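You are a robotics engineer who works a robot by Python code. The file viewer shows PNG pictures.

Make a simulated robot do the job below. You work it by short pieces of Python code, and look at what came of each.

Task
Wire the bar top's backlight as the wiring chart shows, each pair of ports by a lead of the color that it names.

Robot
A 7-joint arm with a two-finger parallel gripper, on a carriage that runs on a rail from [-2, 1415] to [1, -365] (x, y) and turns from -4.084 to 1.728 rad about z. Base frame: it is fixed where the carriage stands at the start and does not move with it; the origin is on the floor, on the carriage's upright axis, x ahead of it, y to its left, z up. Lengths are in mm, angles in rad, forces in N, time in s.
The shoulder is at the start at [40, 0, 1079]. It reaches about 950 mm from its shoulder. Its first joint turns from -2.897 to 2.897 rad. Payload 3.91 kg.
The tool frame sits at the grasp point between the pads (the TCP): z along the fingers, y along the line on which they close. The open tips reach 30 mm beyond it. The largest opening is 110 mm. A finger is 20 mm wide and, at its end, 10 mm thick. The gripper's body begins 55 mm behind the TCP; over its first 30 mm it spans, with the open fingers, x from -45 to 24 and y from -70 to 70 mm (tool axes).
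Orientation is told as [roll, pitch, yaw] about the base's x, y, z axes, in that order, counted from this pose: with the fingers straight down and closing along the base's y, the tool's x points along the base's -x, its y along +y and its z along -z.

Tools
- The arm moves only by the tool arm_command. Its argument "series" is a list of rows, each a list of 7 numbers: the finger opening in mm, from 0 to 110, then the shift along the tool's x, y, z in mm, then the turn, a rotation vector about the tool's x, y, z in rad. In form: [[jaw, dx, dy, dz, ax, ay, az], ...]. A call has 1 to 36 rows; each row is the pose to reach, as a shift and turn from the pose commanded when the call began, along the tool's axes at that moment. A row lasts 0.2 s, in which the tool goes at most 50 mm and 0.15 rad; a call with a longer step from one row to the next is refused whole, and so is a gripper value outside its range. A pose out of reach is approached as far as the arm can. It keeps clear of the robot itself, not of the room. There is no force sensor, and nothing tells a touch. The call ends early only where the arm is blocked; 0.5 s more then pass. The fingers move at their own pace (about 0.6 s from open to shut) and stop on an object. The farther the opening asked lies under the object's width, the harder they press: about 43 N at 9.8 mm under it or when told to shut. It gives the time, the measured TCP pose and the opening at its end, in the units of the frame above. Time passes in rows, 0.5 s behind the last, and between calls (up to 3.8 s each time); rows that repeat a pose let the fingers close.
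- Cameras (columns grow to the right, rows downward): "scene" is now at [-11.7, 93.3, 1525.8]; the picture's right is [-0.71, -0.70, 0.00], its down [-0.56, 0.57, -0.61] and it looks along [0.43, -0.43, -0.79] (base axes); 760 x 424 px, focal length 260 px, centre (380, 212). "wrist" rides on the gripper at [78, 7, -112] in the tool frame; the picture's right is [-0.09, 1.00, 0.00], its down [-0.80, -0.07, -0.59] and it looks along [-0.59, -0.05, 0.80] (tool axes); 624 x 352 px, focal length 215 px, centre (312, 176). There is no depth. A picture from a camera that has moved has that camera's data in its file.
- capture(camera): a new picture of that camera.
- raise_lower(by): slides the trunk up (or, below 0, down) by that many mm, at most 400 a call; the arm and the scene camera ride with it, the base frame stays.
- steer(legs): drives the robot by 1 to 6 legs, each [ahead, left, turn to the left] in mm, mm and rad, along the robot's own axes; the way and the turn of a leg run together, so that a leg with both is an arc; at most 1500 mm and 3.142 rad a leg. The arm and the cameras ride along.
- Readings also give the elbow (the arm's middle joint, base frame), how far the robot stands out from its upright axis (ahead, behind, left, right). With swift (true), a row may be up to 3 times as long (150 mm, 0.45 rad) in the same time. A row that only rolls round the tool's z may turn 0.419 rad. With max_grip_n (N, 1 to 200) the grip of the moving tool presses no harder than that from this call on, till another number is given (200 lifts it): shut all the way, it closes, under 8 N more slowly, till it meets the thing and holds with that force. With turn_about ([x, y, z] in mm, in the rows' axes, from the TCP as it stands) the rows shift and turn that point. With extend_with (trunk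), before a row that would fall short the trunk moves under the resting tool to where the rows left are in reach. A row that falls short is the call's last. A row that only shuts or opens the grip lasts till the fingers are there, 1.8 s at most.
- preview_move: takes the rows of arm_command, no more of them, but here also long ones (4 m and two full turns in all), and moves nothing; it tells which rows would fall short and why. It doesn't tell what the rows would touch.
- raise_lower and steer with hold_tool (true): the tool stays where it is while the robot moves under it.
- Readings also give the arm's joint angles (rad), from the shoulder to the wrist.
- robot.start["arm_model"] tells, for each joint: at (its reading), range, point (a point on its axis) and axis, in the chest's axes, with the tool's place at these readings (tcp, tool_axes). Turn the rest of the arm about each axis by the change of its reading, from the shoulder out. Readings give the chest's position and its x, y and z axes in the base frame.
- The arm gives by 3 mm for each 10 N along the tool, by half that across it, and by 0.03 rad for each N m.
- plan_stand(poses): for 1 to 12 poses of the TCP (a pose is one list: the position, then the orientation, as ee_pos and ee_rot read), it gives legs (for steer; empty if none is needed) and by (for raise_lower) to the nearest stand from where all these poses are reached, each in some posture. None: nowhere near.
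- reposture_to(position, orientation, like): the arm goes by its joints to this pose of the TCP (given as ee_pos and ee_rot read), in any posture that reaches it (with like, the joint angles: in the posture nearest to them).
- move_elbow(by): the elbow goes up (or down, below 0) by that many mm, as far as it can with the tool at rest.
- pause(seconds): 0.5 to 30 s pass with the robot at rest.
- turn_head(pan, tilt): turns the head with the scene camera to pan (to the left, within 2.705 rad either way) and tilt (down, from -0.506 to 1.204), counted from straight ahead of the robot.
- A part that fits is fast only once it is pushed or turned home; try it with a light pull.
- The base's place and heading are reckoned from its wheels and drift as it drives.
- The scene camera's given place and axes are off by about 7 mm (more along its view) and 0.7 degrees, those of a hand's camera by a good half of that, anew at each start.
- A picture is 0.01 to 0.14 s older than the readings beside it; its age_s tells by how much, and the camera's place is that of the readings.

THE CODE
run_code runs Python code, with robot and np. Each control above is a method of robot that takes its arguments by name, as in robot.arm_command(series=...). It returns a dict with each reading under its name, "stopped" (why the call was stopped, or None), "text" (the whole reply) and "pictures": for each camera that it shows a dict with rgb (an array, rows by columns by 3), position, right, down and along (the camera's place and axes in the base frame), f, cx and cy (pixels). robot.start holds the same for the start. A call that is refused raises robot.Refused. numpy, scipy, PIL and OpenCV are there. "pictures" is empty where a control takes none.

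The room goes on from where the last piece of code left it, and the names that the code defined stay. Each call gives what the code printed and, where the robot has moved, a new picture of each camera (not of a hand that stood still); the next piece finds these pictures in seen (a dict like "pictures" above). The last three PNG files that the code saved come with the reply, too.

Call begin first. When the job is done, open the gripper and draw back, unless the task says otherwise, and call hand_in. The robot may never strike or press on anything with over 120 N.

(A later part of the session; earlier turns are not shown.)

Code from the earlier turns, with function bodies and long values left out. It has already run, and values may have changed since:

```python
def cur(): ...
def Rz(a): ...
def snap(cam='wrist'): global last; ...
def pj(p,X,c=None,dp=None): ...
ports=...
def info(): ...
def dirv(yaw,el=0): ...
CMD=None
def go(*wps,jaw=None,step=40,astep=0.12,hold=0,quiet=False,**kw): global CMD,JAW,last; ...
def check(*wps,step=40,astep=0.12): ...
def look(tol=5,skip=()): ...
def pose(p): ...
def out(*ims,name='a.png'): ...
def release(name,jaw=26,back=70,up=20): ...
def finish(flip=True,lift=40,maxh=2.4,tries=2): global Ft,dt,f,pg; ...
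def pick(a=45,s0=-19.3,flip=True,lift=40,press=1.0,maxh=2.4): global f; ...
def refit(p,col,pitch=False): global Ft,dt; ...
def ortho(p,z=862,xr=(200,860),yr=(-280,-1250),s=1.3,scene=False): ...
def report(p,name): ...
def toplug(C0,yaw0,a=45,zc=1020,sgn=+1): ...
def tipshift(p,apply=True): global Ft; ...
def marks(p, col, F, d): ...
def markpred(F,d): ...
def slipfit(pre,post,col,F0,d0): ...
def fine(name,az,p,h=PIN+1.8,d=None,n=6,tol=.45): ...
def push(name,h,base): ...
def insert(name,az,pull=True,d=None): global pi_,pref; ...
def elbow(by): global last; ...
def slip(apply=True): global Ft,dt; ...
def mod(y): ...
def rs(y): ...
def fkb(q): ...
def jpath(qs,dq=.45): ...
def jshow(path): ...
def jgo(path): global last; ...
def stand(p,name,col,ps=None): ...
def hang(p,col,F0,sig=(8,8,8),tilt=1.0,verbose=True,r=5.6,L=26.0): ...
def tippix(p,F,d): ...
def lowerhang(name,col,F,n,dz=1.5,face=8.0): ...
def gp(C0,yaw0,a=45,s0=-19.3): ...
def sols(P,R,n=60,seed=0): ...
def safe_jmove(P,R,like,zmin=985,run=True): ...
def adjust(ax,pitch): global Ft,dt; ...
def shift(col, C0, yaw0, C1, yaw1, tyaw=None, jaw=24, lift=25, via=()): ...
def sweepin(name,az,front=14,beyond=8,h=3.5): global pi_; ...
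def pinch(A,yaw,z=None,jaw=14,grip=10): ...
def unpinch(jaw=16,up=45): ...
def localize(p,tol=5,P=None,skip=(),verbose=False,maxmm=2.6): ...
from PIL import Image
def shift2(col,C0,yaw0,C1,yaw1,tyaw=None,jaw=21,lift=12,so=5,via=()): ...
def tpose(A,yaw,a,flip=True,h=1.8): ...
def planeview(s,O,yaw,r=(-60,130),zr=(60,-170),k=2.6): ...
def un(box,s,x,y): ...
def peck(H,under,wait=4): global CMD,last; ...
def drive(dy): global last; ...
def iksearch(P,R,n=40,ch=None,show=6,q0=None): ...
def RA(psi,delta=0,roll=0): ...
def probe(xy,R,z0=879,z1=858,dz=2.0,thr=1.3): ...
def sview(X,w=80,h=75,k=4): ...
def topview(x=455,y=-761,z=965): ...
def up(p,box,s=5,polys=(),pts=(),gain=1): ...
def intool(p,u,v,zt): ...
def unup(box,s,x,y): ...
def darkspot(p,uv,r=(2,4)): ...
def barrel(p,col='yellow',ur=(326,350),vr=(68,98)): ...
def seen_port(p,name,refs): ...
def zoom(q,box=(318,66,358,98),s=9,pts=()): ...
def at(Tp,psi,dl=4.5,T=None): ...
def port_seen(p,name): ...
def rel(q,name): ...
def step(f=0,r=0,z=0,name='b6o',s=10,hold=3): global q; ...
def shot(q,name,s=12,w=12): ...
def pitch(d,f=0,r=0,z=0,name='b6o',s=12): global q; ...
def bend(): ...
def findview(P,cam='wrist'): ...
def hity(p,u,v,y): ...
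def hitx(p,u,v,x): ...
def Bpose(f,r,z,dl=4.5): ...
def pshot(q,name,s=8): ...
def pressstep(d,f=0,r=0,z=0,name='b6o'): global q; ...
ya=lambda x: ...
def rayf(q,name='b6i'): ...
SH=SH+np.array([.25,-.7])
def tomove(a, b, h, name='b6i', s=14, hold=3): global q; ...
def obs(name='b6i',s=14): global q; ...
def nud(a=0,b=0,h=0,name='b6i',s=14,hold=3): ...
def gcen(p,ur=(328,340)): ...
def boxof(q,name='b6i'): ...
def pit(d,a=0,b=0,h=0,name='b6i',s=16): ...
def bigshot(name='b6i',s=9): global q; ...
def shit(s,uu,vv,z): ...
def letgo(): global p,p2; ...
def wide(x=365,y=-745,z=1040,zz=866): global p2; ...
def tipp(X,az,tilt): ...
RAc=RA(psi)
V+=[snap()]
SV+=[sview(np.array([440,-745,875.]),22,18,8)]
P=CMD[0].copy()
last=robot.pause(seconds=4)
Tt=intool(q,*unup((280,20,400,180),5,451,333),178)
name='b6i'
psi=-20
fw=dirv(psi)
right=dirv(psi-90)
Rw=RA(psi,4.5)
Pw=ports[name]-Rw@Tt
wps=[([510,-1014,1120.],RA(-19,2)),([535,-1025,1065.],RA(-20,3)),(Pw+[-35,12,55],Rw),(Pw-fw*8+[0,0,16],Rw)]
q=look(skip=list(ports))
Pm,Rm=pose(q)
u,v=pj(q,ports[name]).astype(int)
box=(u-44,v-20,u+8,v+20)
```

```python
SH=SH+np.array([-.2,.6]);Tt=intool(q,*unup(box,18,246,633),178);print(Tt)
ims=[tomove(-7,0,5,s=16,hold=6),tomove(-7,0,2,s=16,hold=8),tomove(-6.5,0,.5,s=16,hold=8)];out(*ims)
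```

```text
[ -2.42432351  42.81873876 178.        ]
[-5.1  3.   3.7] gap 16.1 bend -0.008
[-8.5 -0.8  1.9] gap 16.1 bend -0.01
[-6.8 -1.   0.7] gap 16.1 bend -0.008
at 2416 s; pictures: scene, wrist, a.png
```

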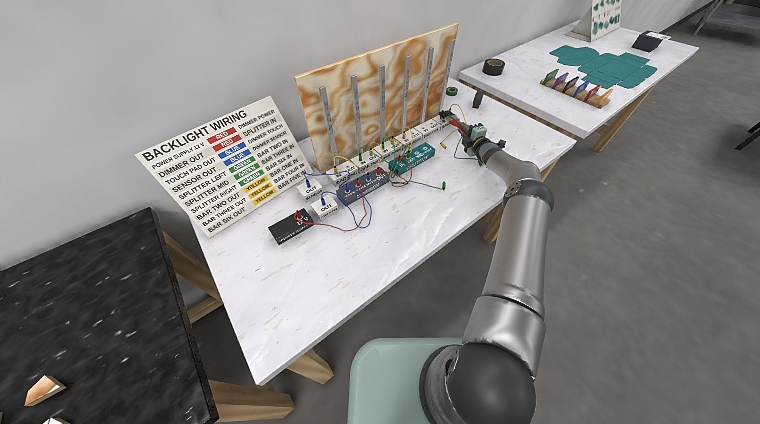

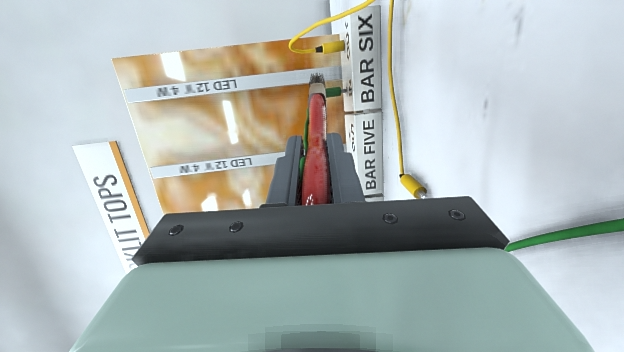

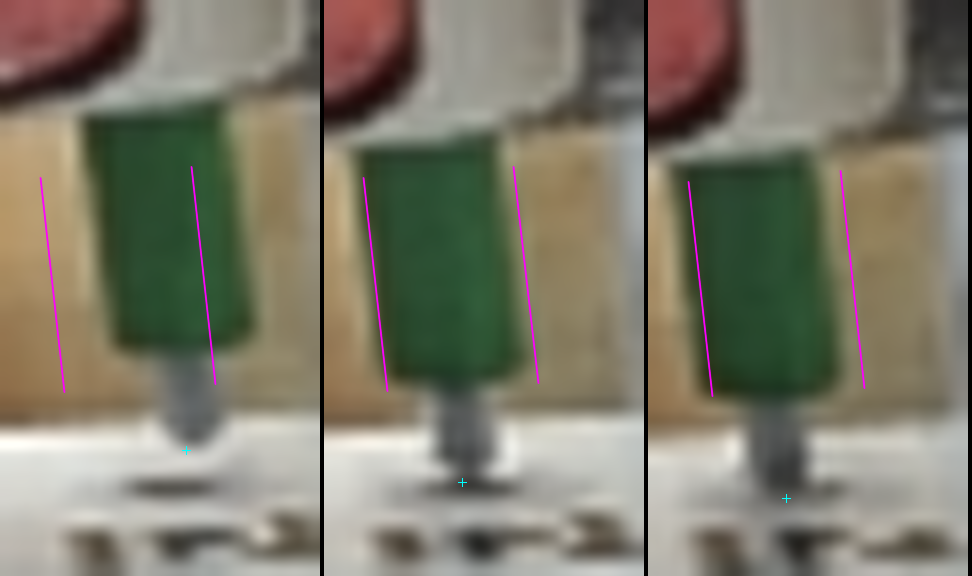

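```python
ims=[nud(0,1.0,-1.2,s=16,hold=5),nud(2,0,-.7,s=16,hold=4),nud(2,0,-.7,s=16,hold=4),nud(2,0,-.7,s=16,hold=4)];out(*ims)
```

```text
[-6.   0.7 -0.7] gap 15.6 bend -0.007
[-4.1  0.4 -1.9] gap 15.6 bend -0.008
[-2.2  0.2 -1.9] gap 15.6 bend -0.007
[ 0.2  0.2 -2.3] gap 15.6 bend -0.007
at 2423 s; pictures: scene, wrist, a.png
```

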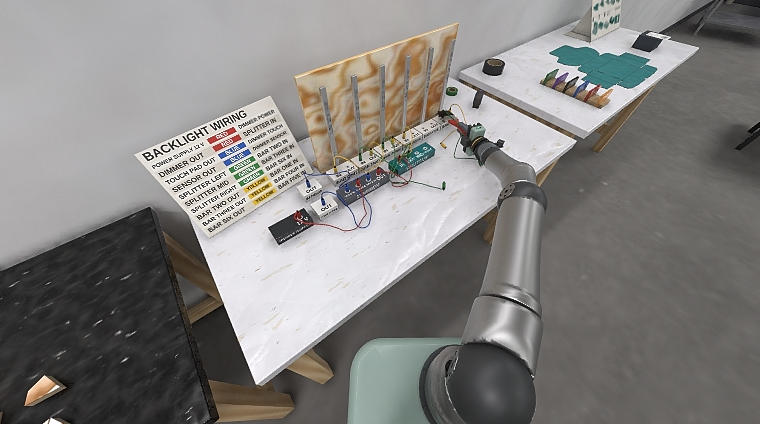

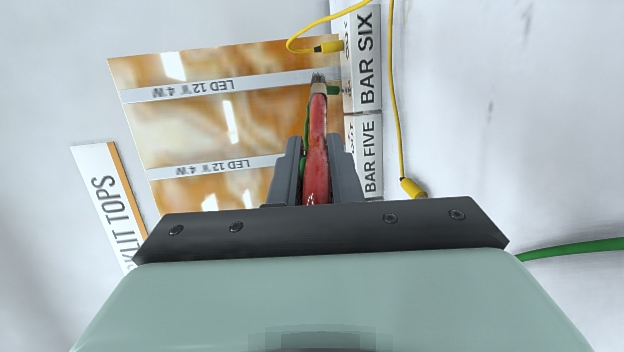

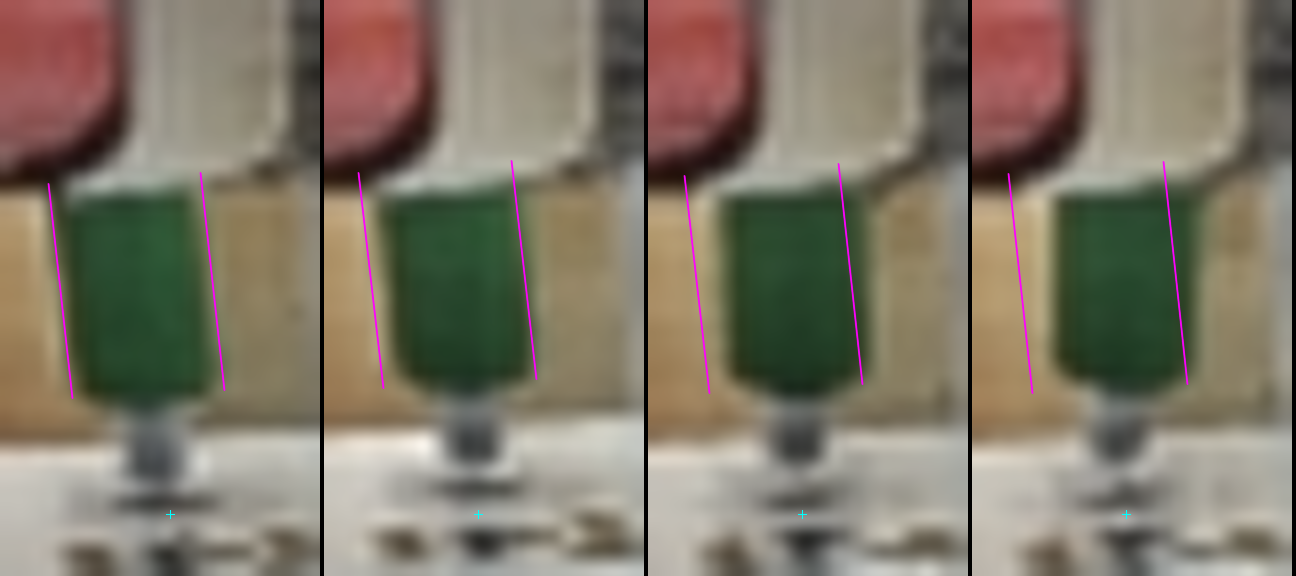

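```python
ims=[nud(-3,0,5,s=16,hold=3),nud(-15,0,0,s=16,hold=10)];out(*ims);print(boxof(q))
```

```text
[-2.7  0.6  3.1] gap 15.6 bend -0.007
[-17.2   1.4   2.7] gap 15.6 bend -0.007
(np.int64(316), np.int64(81), np.int64(352), np.int64(101))
at 2430 s; pictures: scene, wrist, a.png
```

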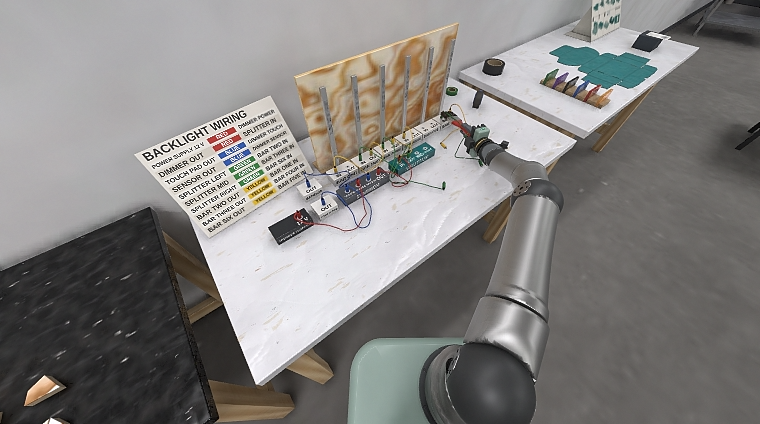

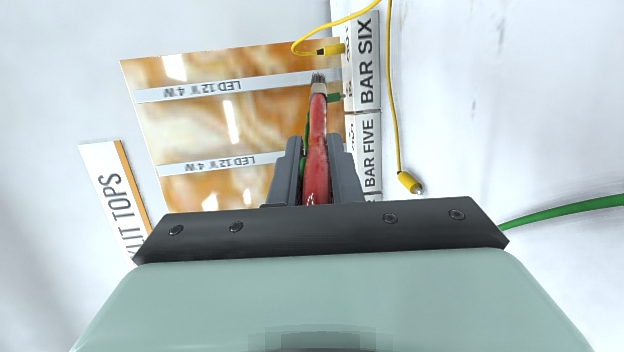

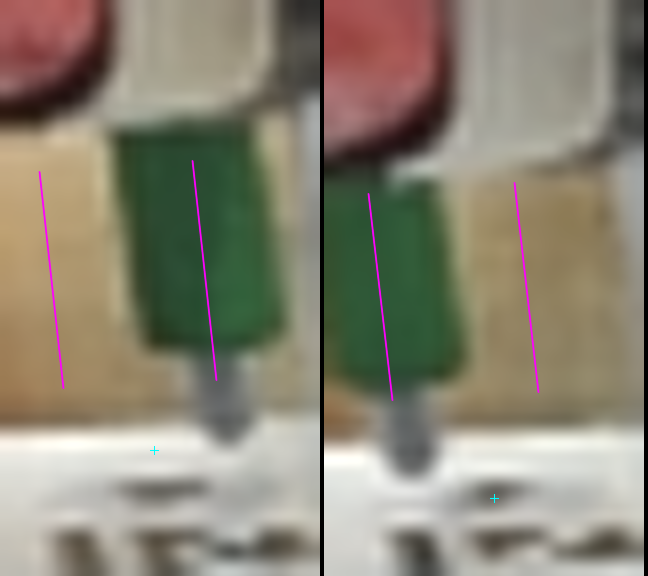

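```python
def gcen(p,ur=(330,340),vr=(70,115)):
    a=p['rgb'].astype(float);c=(a[...,1]-(a[...,0]+a[...,2])/2)/(a.max(2)+25);W=np.clip(c[vr[0]:vr[1],ur[0]:ur[1]]-.12,0,.12)
    return (W*(np.arange(*vr)[:,None]+.5)).sum(0)/W.sum(0)
for k in range(6):
    print(np.round(gcen(snap()),2));last=robot.pause(seconds=1.5)
q=snap();out(up(q,(290,55,360,175),7),sview(cur()[0]+Rw[:,2]*110,30,30,10))
```

```text
[101.91 101.83 101.62 101.45 101.32 101.21 100.97 100.86 100.92 101.19]
[104.01 103.87 103.64 103.46 103.23 103.1  102.92 102.82 102.87 103.31]
[104.72 104.5  104.25 104.12 103.87 103.72 103.56 103.44 103.57 104.18]
[104.68 104.44 104.3  104.09 103.88 103.77 103.59 103.47 103.51 104.16]
[104.61 104.44 104.27 104.1  103.86 103.73 103.55 103.47 103.58 104.08]
[104.65 104.5  104.29 104.1  103.85 103.7  103.52 103.39 103.5  104.06]
at 2442 s; pictures: scene, wrist, a.png
```

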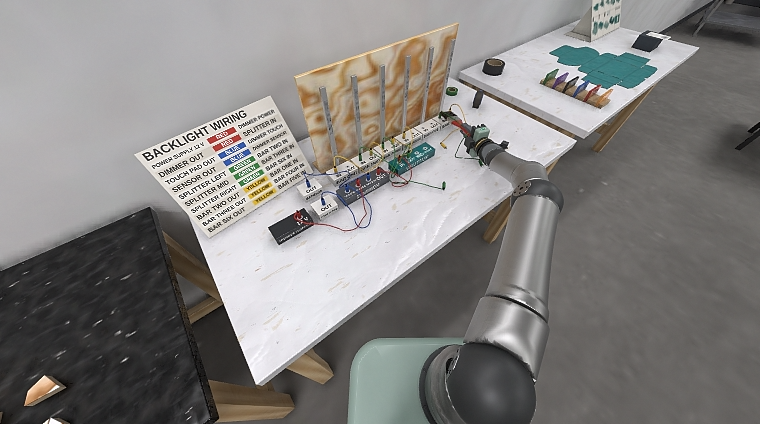

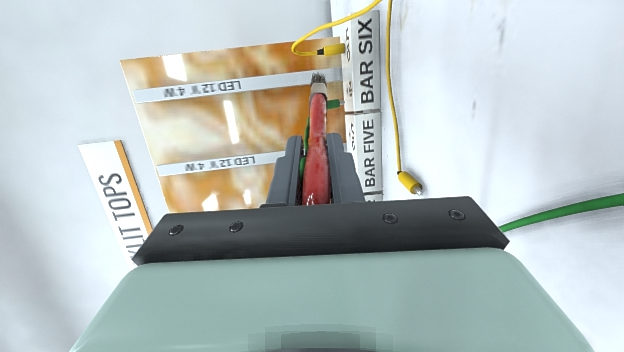

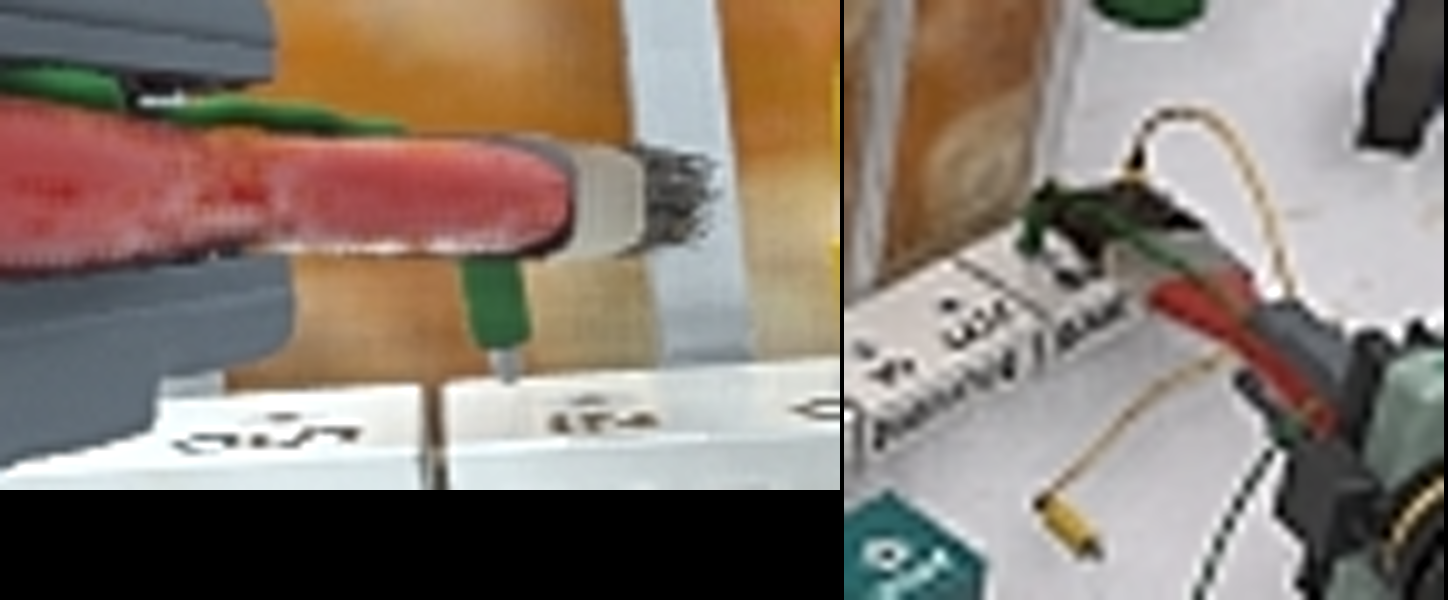

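```python
go((CMD[0]+[0,0,3],CMD[1]@Rz(1.5)),step=3,astep=.01,hold=3,quiet=True)
for k in range(7):
    print(np.round(gcen(snap())[[0,4,7]],2));last=robot.pause(seconds=1.5)
q=snap();out(up(q,(290,55,360,175),7),sview(cur()[0]+Rw[:,2]*110,30,30,10))
```

```text
[104.77 103.93 103.41]
[104.8  103.95 103.43]
[104.75 103.9  103.46]
[104.77 103.86 103.38]
[104.75 103.86 103.36]
[104.62 103.8  103.29]
[104.63 103.72 103.13]
at 2458 s; pictures: scene, wrist, a.png
```

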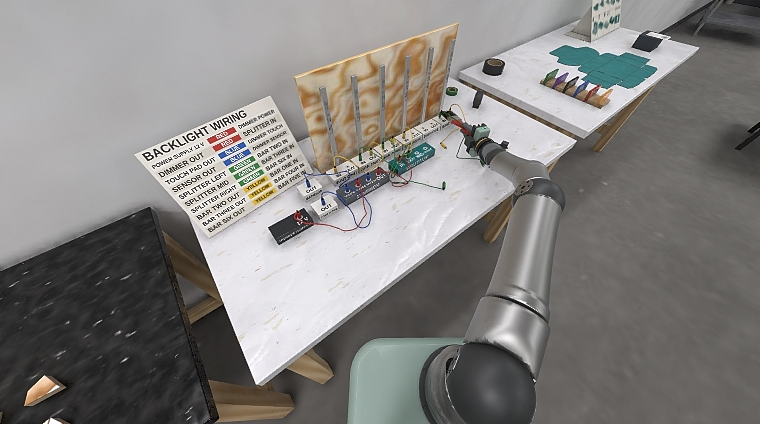

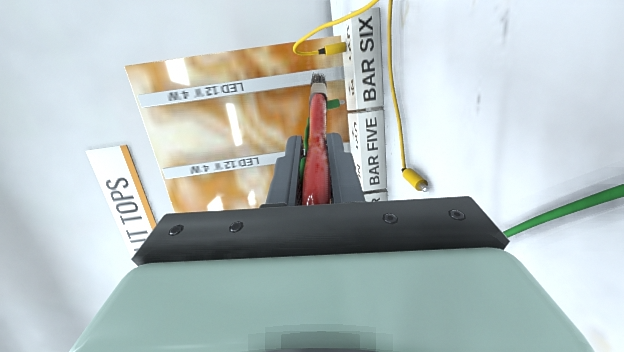

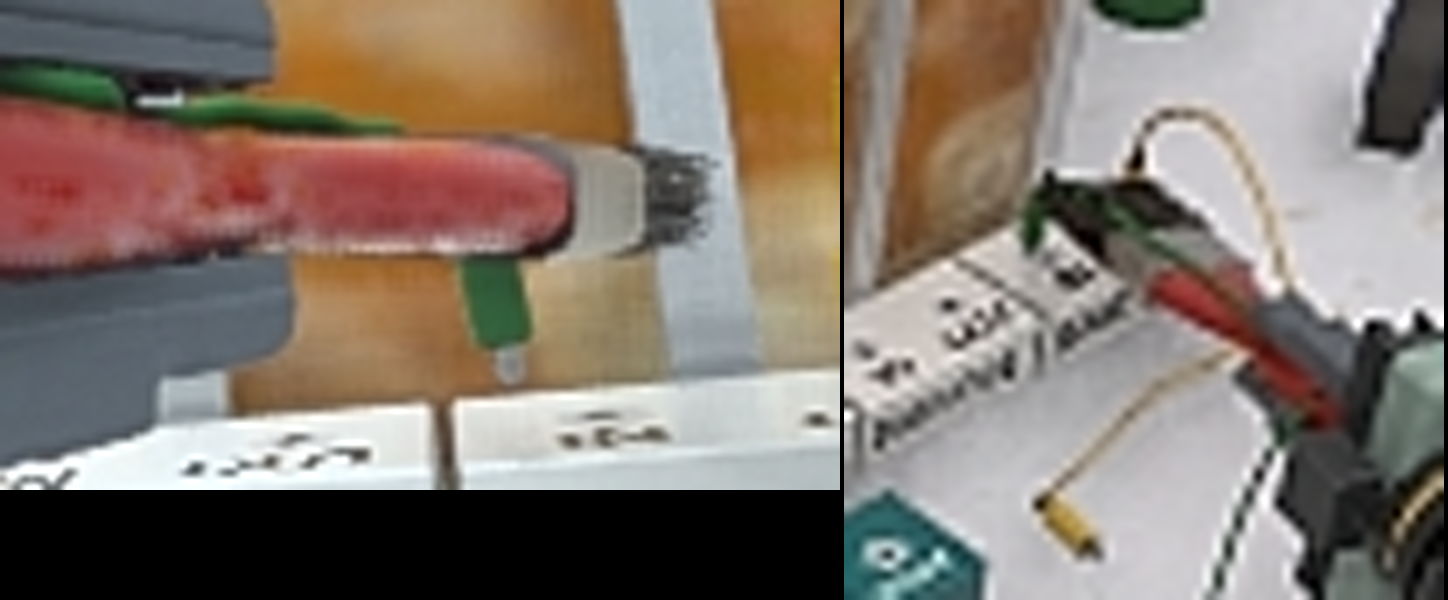

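```python
Tt=intool(q,345,101.9,186);print(Tt)
q=look(skip=list(ports))
ims=[tomove(-9,0,6,s=16,hold=6),tomove(-9,0,3,s=16,hold=8),tomove(-9,0,1,s=16,hold=8)];out(*ims)
```

```text
[-19.67478086  41.13603713 186.        ]
[-9.2  0.1  5.3] gap 15.5 bend -0.006
[-9.9  1.6  3.2] gap 15.5 bend -0.005
[-7.4 -1.3  1. ] gap 15.5 bend -0.005
at 2467 s; pictures: scene, wrist, a.png
```

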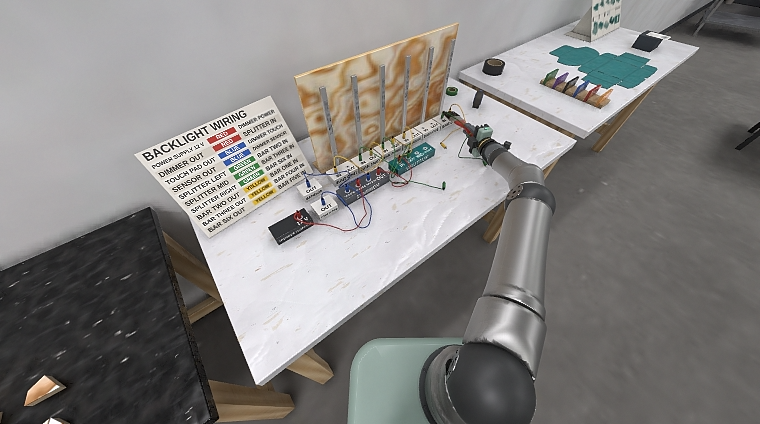

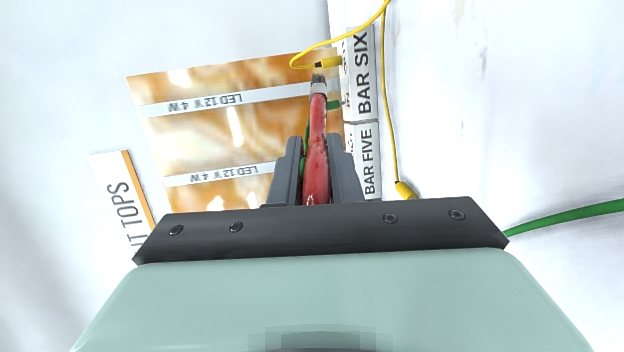

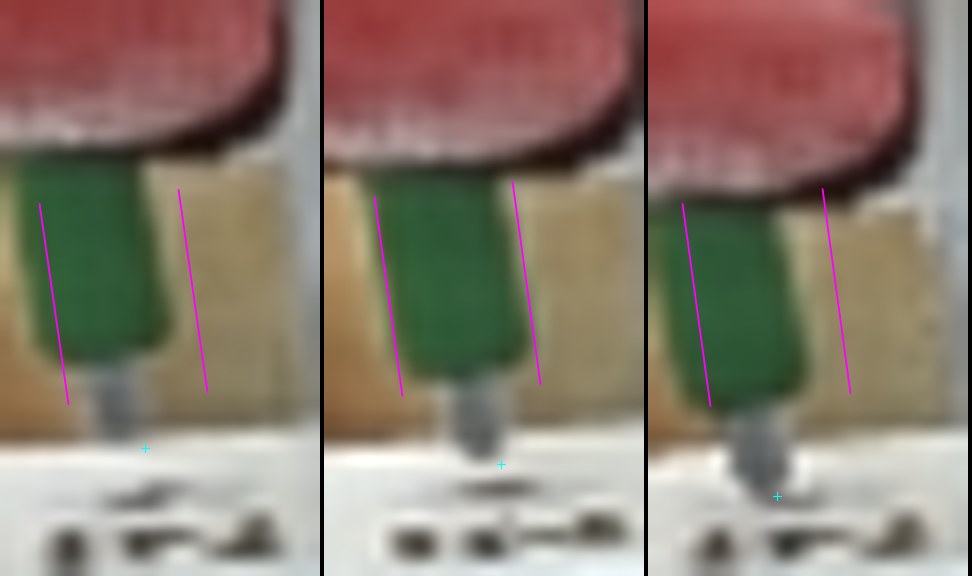

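```python
Tt=intool(q,*unup(boxof(q),16,762-648,497),186);SH=SH+[0,-.4];print(Tt)
ims=[nud(-2,2.0,0,s=16,hold=6),nud(0,0,-1.2,s=16,hold=6),nud(0,0,-.8,s=16,hold=6)];out(*ims)
```

```text
[-21.01438713  41.23292409 186.        ]
[-10.   -2.7   0.7] gap 15.5 bend -0.007
[-9.3 -2.6 -0.2] gap 15.5 bend -0.007
[-10.2  -1.9  -1.4] gap 15.5 bend -0.007
at 2474 s; pictures: scene, wrist, a.png
```

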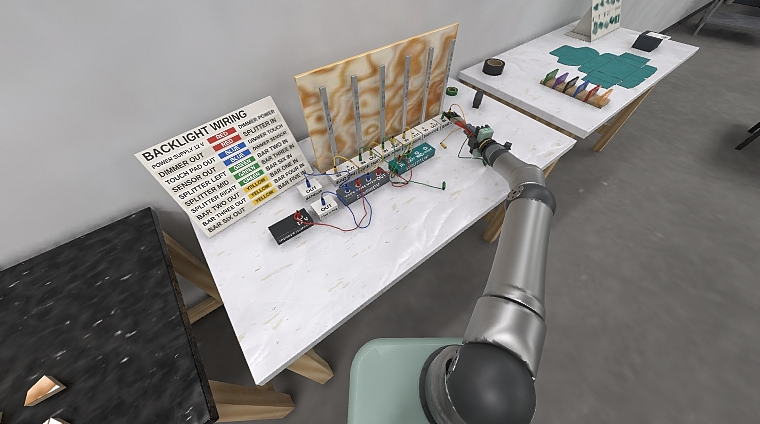

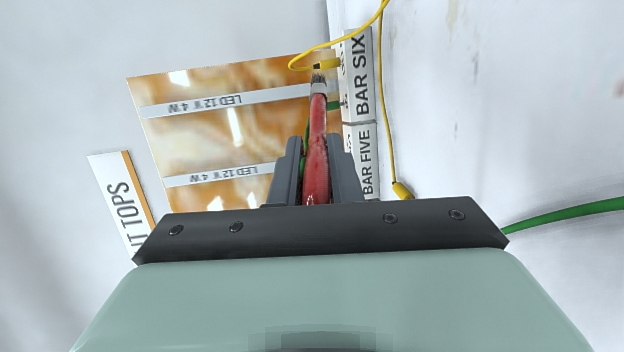

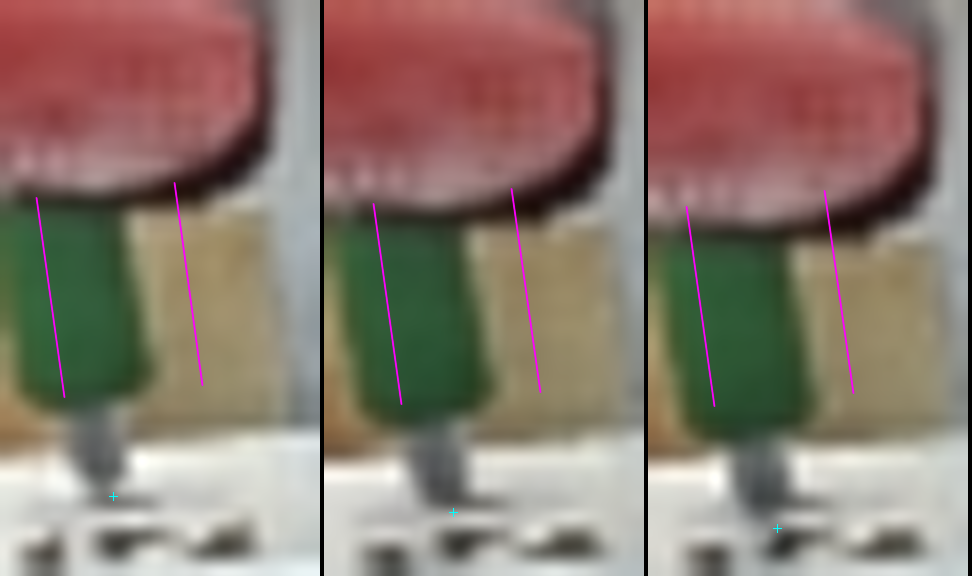

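```python
ims=[nud(0,2.5,0.8,s=16,hold=6),nud(2.5,0.3,-.8,s=16,hold=4),nud(2.5,0,-.2,s=16,hold=4),nud(2.5,0,-.2,s=16,hold=4)];out(*ims)
```

```text
[-8.8  0.1 -1.2] gap 15.5 bend -0.007
[-7.8  0.6 -1.7] gap 15.5 bend -0.007
[-5.1  1.2 -1.5] gap 15.5 bend -0.004
[-0.9  0.7 -0.1] gap 15.6 bend -0.004
at 2481 s; pictures: scene, wrist, a.png
```

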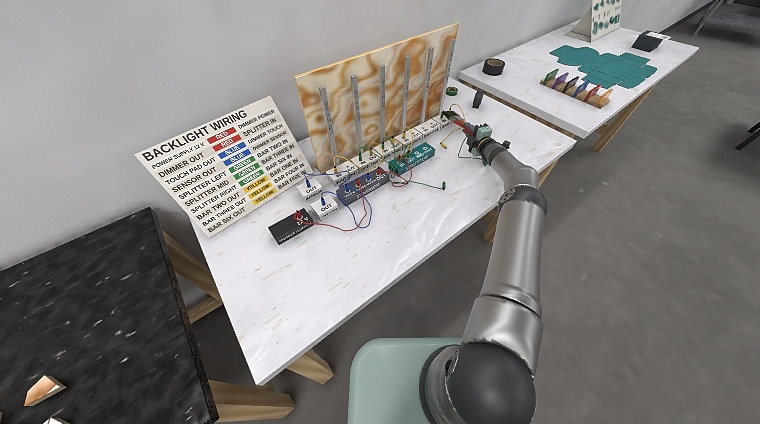

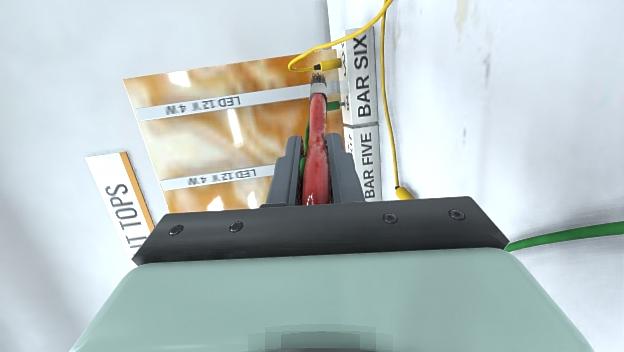

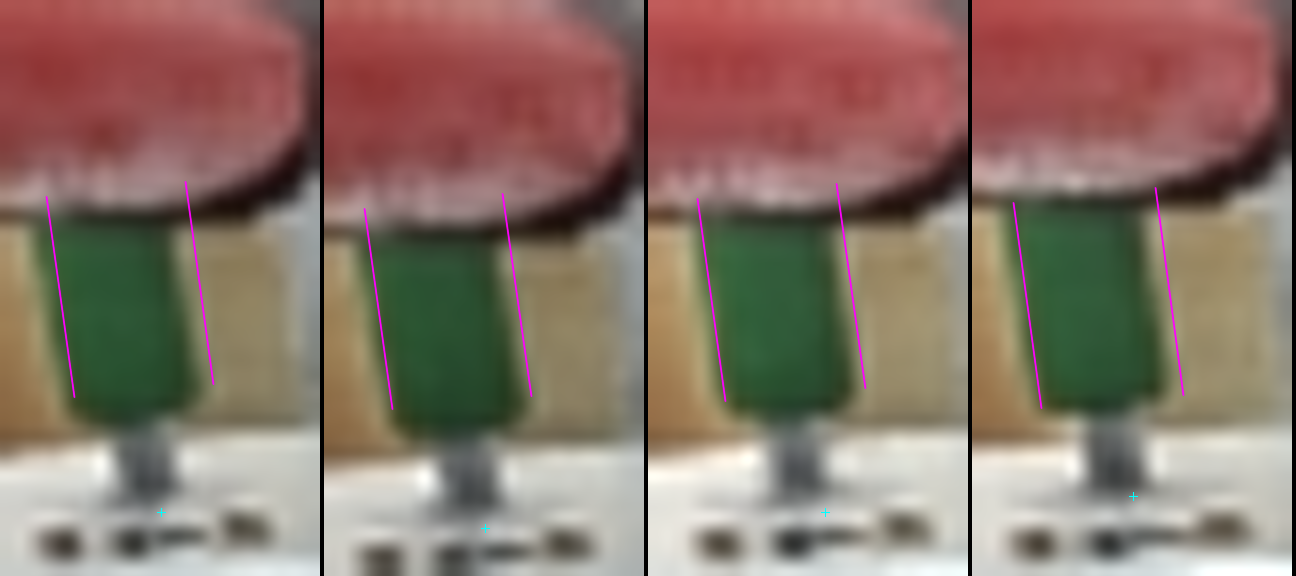

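```python
ims=[nud(0,0,3.5,s=16,hold=8),nud(-2,0,0,s=16,hold=8)];out(*ims);print(boxof(q))
```

```text
[-2.4  1.1  1.6] gap 15.5 bend -0.004
[-3.1  1.2  0.1] gap 15.5 bend -0.008
(np.int64(314), np.int64(93), np.int64(350), np.int64(113))
at 2488 s; pictures: scene, wrist, a.png
```

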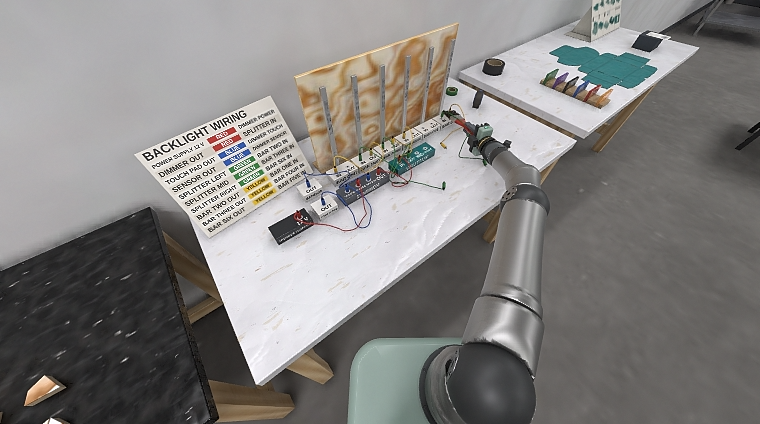

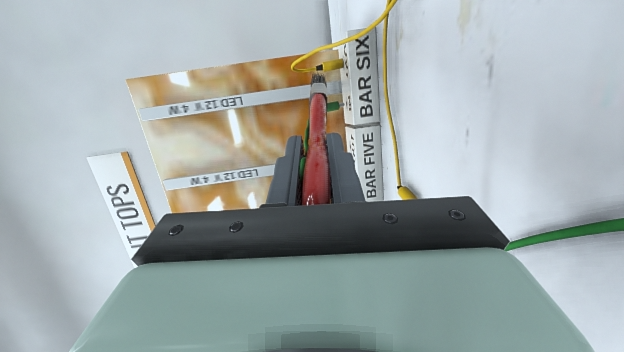

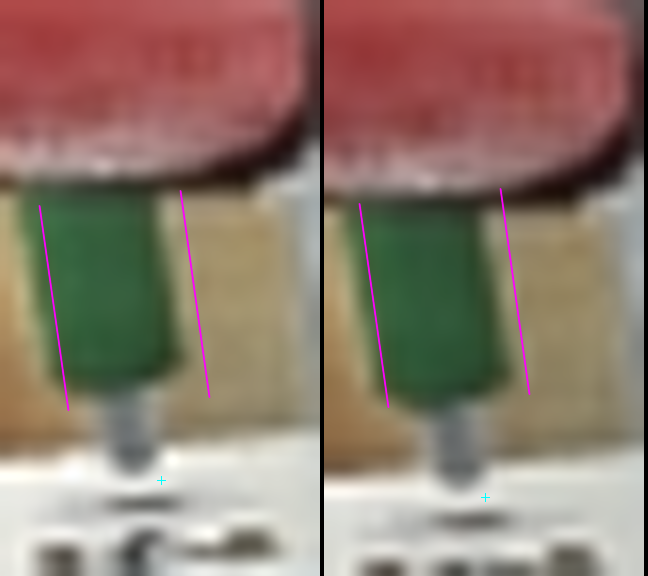

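```python
ims=[nud(1.5,0.5,-2,s=16,hold=6),nud(0,0,-1.5,s=16,hold=5),nud(1,0,-1.2,s=16,hold=5),nud(2,0,-.7,s=16,hold=5)];out(*ims)
```

```text
[-1.5  1.1  0.5] gap 15.5 bend -0.005
[-2.1  1.7 -1.3] gap 15.5 bend -0.006
[-0.6  1.8 -2.2] gap 15.5 bend -0.003
[ 0.1  1.8 -3. ] gap 15.6 bend -0.001
at 2496 s; pictures: scene, wrist, a.png
```

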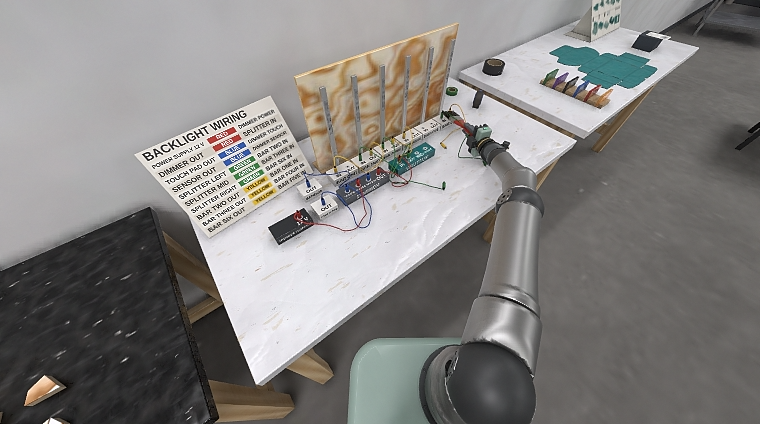

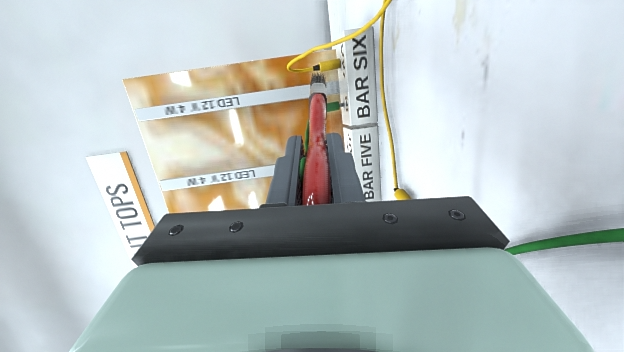

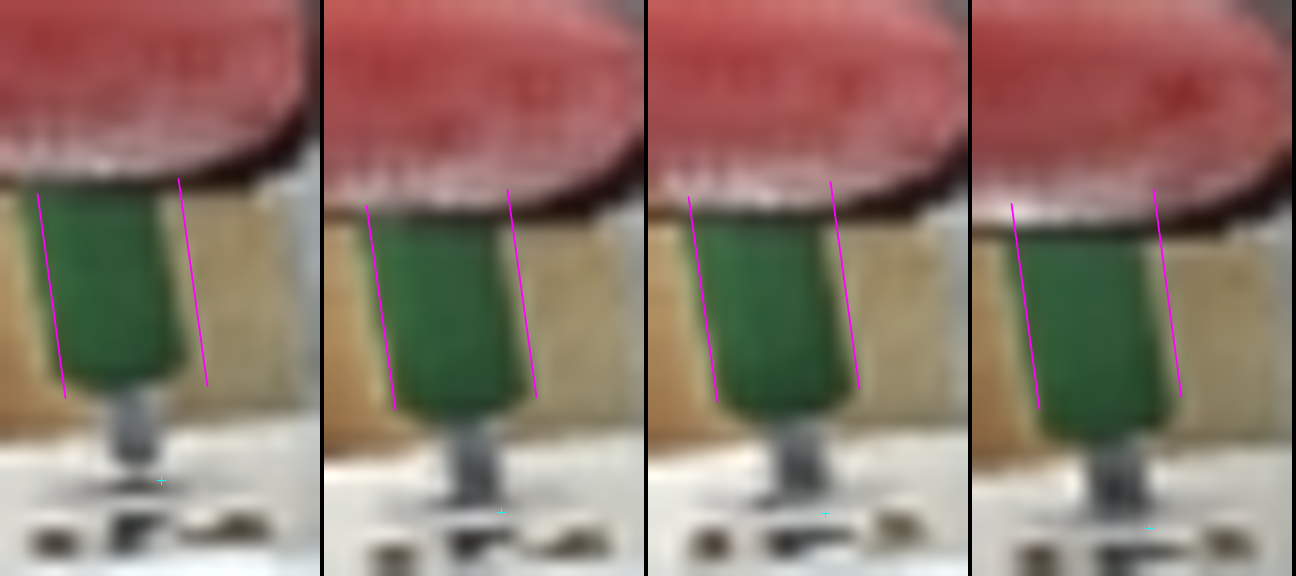

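```python
ims=[nud(2.5,0,-.5,s=16,hold=3),nud(2.5,0,-.5,s=16,hold=3),nud(2,0,-.7,s=16,hold=3),nud(0,0,-1.5,s=16,hold=3)];out(*ims)
```

```text
[ 3.   2.  -2.6] gap 15.6 bend 0.001
[ 5.4  2.4 -1.6] gap 15.6 bend 0.005
[ 7.5  0.9 -2.8] gap 15.6 bend 0.006
[ 7.8  0.8 -3.1] gap 15.6 bend 0.006
at 2502 s; pictures: scene, wrist, a.png
```

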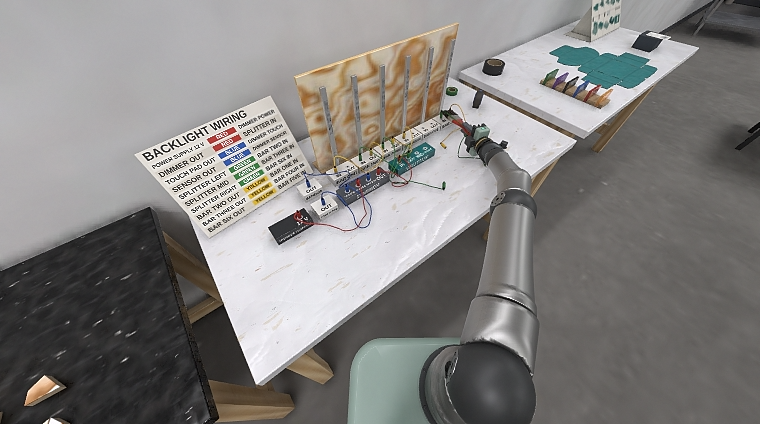

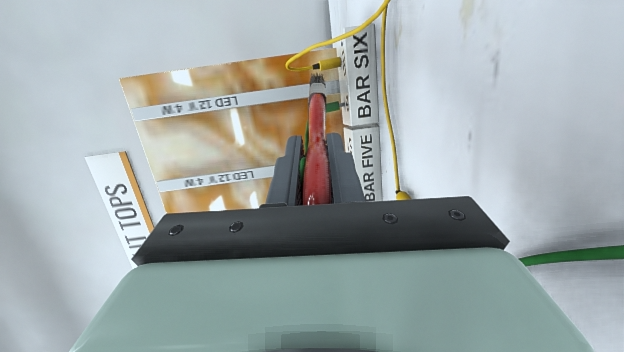

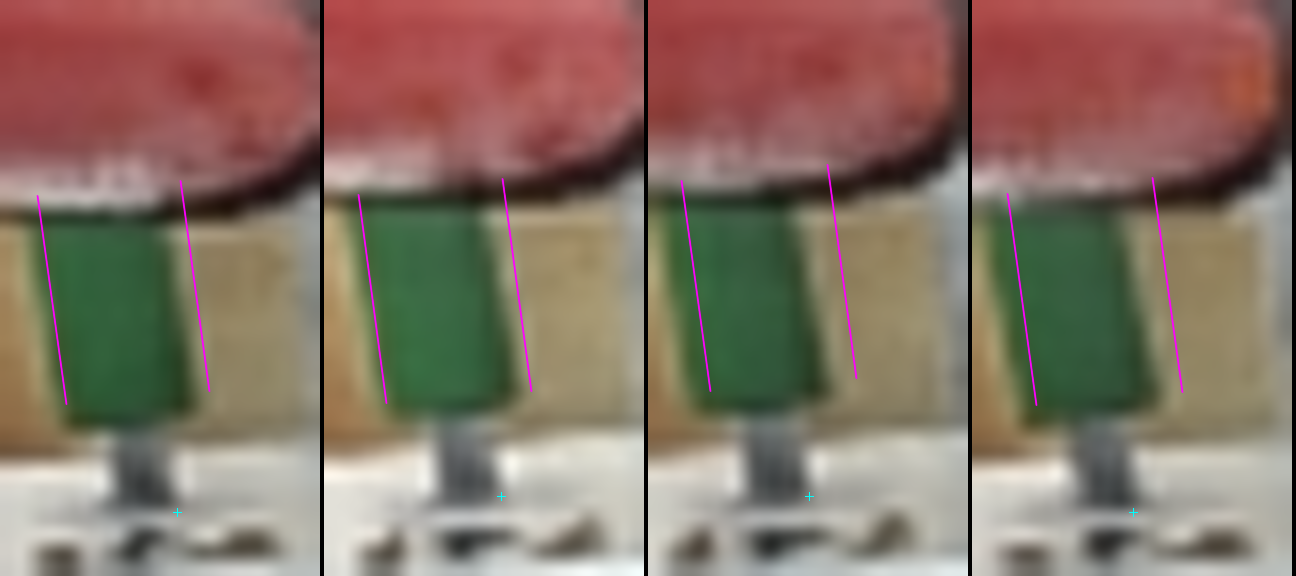

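```python
ims=[nud(-3,1.5,-1,s=16,hold=3),nud(0,0,-1.5,s=16,hold=3),nud(0,0,-1.5,s=16,hold=3),nud(0,0,-1.5,s=16,hold=3)];out(*ims)
```

```text
[ 4.7  3.5 -3.6] gap 16.0 bend 0.01
[ 4.8  2.3 -3.4] gap 16.0 bend 0.012
[ 4.8  3.1 -5.3] gap 16.1 bend 0.013
[ 5.1  4.1 -7.1] gap 16.4 bend 0.015
at 2509 s; pictures: scene, wrist, a.png
```

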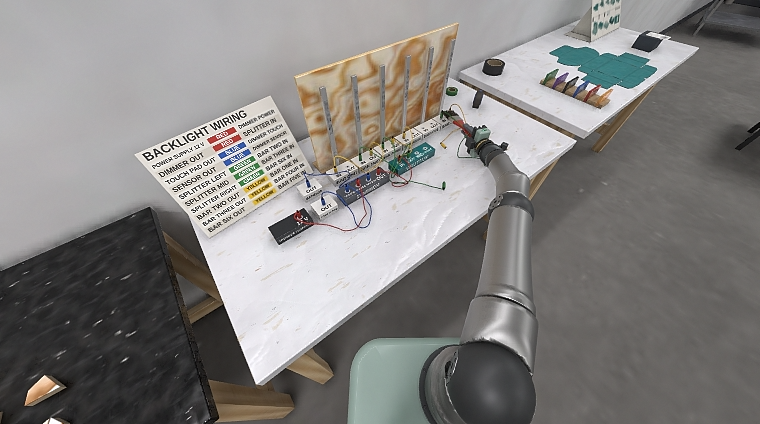

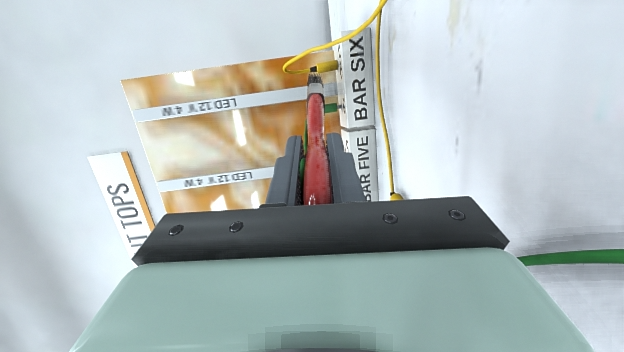

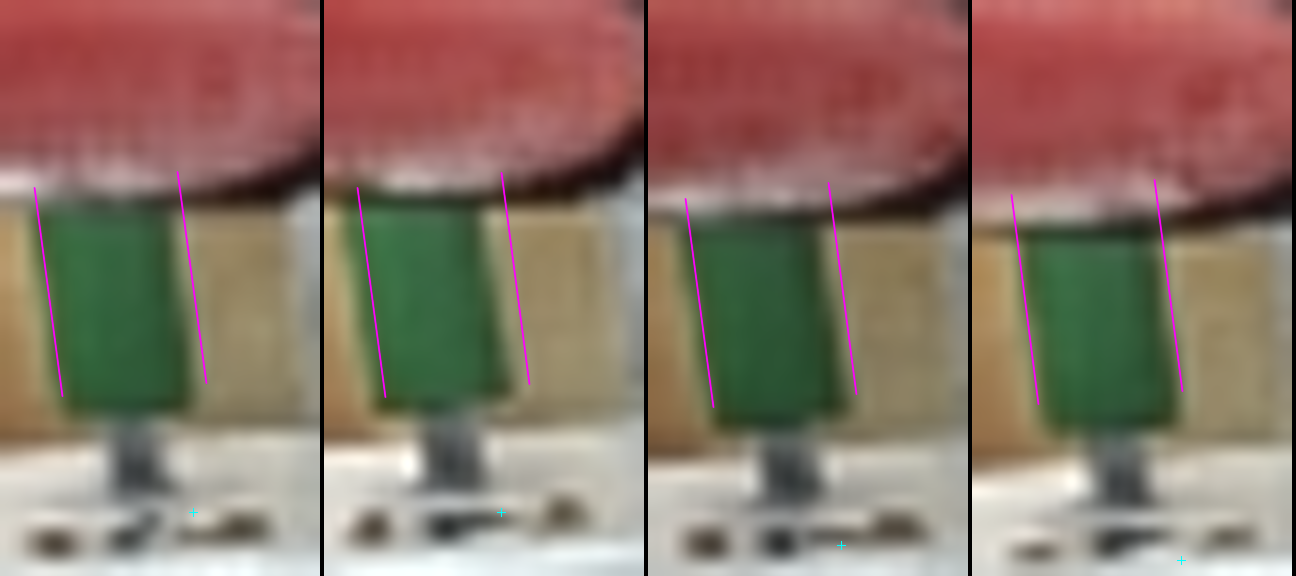

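```python
ims=[pit(.4,-1,-.3,0),pit(.4,-.5,0,0),pit(.4,0,0,0),pit(.4,.3,0,0)];out(*ims);print(last['ee_pos'],last['joint angles'])
```

```text
[ 3.1  2.2 -8.4] gap 16.5 bend 0.012
[  2.9   2.  -10. ] gap 16.7 bend 0.012
[  2.8   2.  -10.1] gap 16.7 bend 0.019
[  3.1   0.9 -11.4] gap 16.7 bend 0.016
[597.2, -1074.2, 942.5] [0.473, 1.583, 0.438, 0.494, -1.555, -0.641, -0.634]
at 2515 s; pictures: scene, wrist, a.png
```

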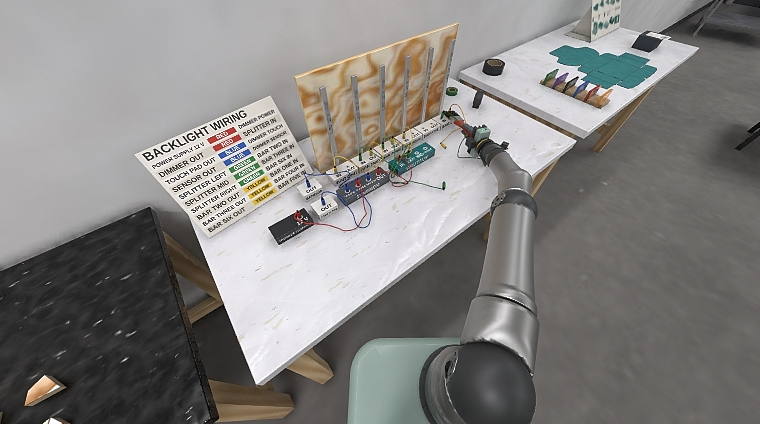

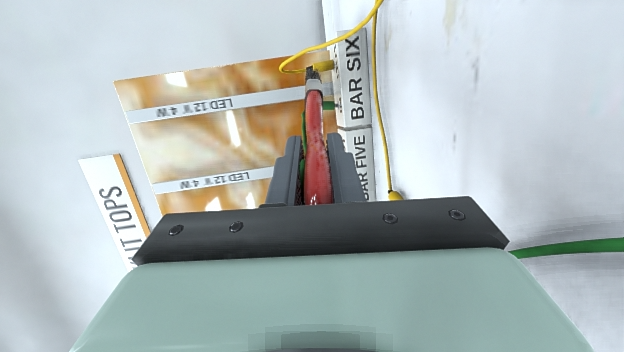

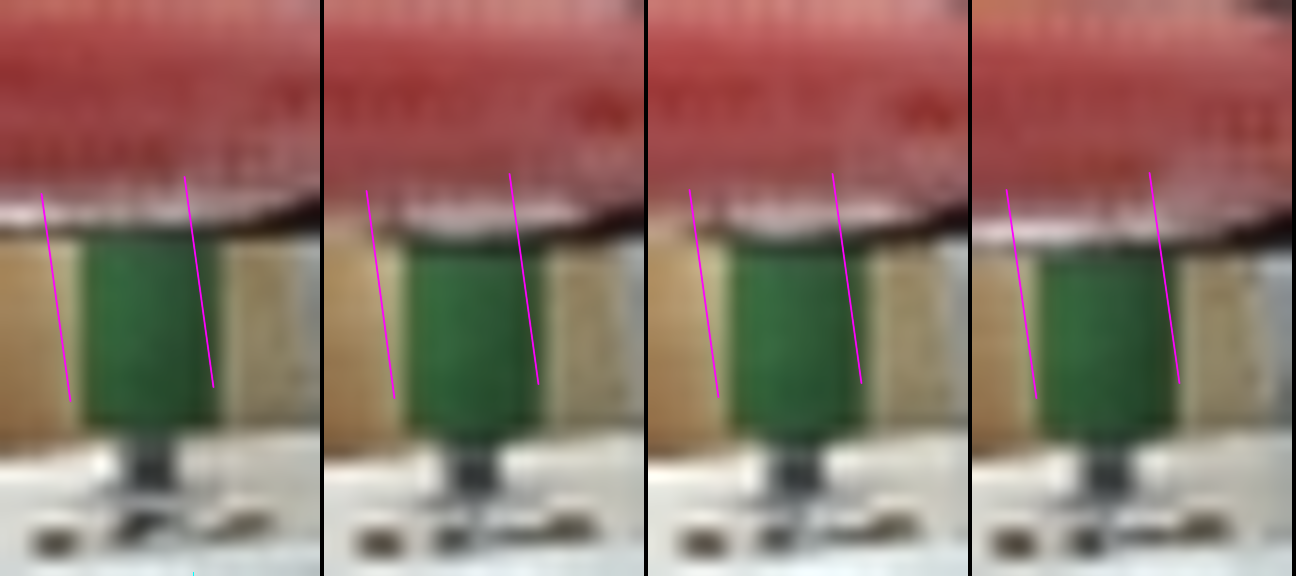

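```python
ims=[pit(0,0,-2,0),pit(.3,0,-1.5,0),pit(.4,.3,-.5,0),pit(.4,.3,0,0)];out(*ims);print(last['ee_pos'],last['joint angles'])
```

```text
[  2.4  -0.3 -13.3] gap 16.9 bend 0.011
[  3.6  -1.6 -12.6] gap 16.9 bend 0.016
[  2.4  -1.1 -11.4] gap 16.9 bend 0.023
[  2.2  -3.2 -12.7] gap 16.5 bend 0.018
[597.0, -1071.3, 944.5] [0.482, 1.557, 0.44, 0.545, -1.55, -0.632, -0.651]
at 2524 s; pictures: scene, wrist, a.png
```

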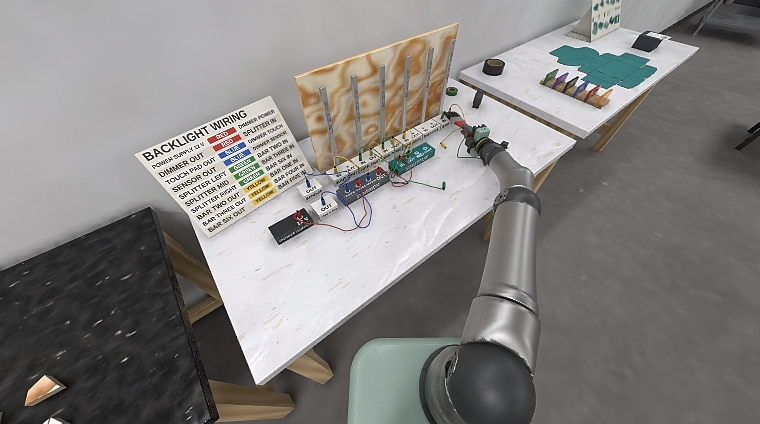

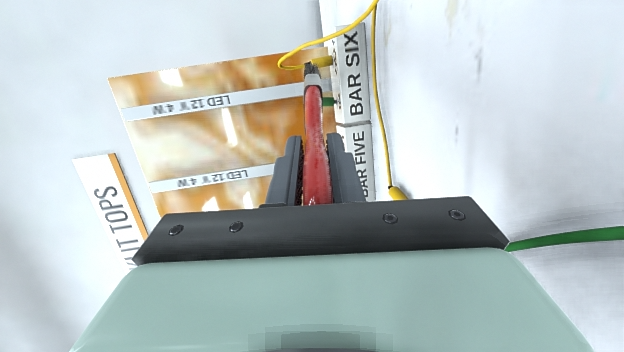

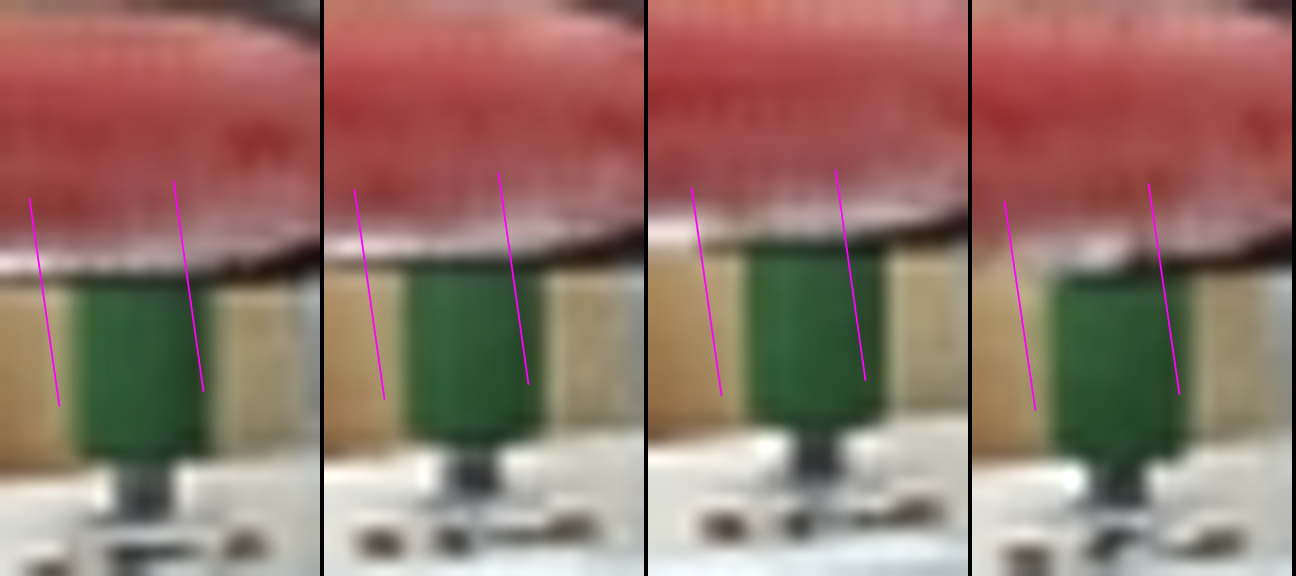

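```python
ims=[pit(-.6,-.3,-2.5,0),pit(-.7,-.4,-1.5,0),pit(-.7,-.4,0,0)];out(*ims,name='b.png')
q=look(skip=list(ports));out(up(q,(285,45,355,210),6),sview(cur()[0]+Rw[:,2]*110,32,26,8));print(last['ee_pos'],last['ee_rot'])
```

```text
[  1.9  -4.6 -17.8] gap 15.5 bend -0.004
[  1.5  -6.  -16.1] gap 15.5 bend -0.004
[  1.6  -6.1 -14.8] gap 15.5 bend -0.004
[595.6, -1068.0, 940.5] [-1.476, -0.027, 1.221]
at 2530 s; pictures: scene, wrist, b.png, a.png
```

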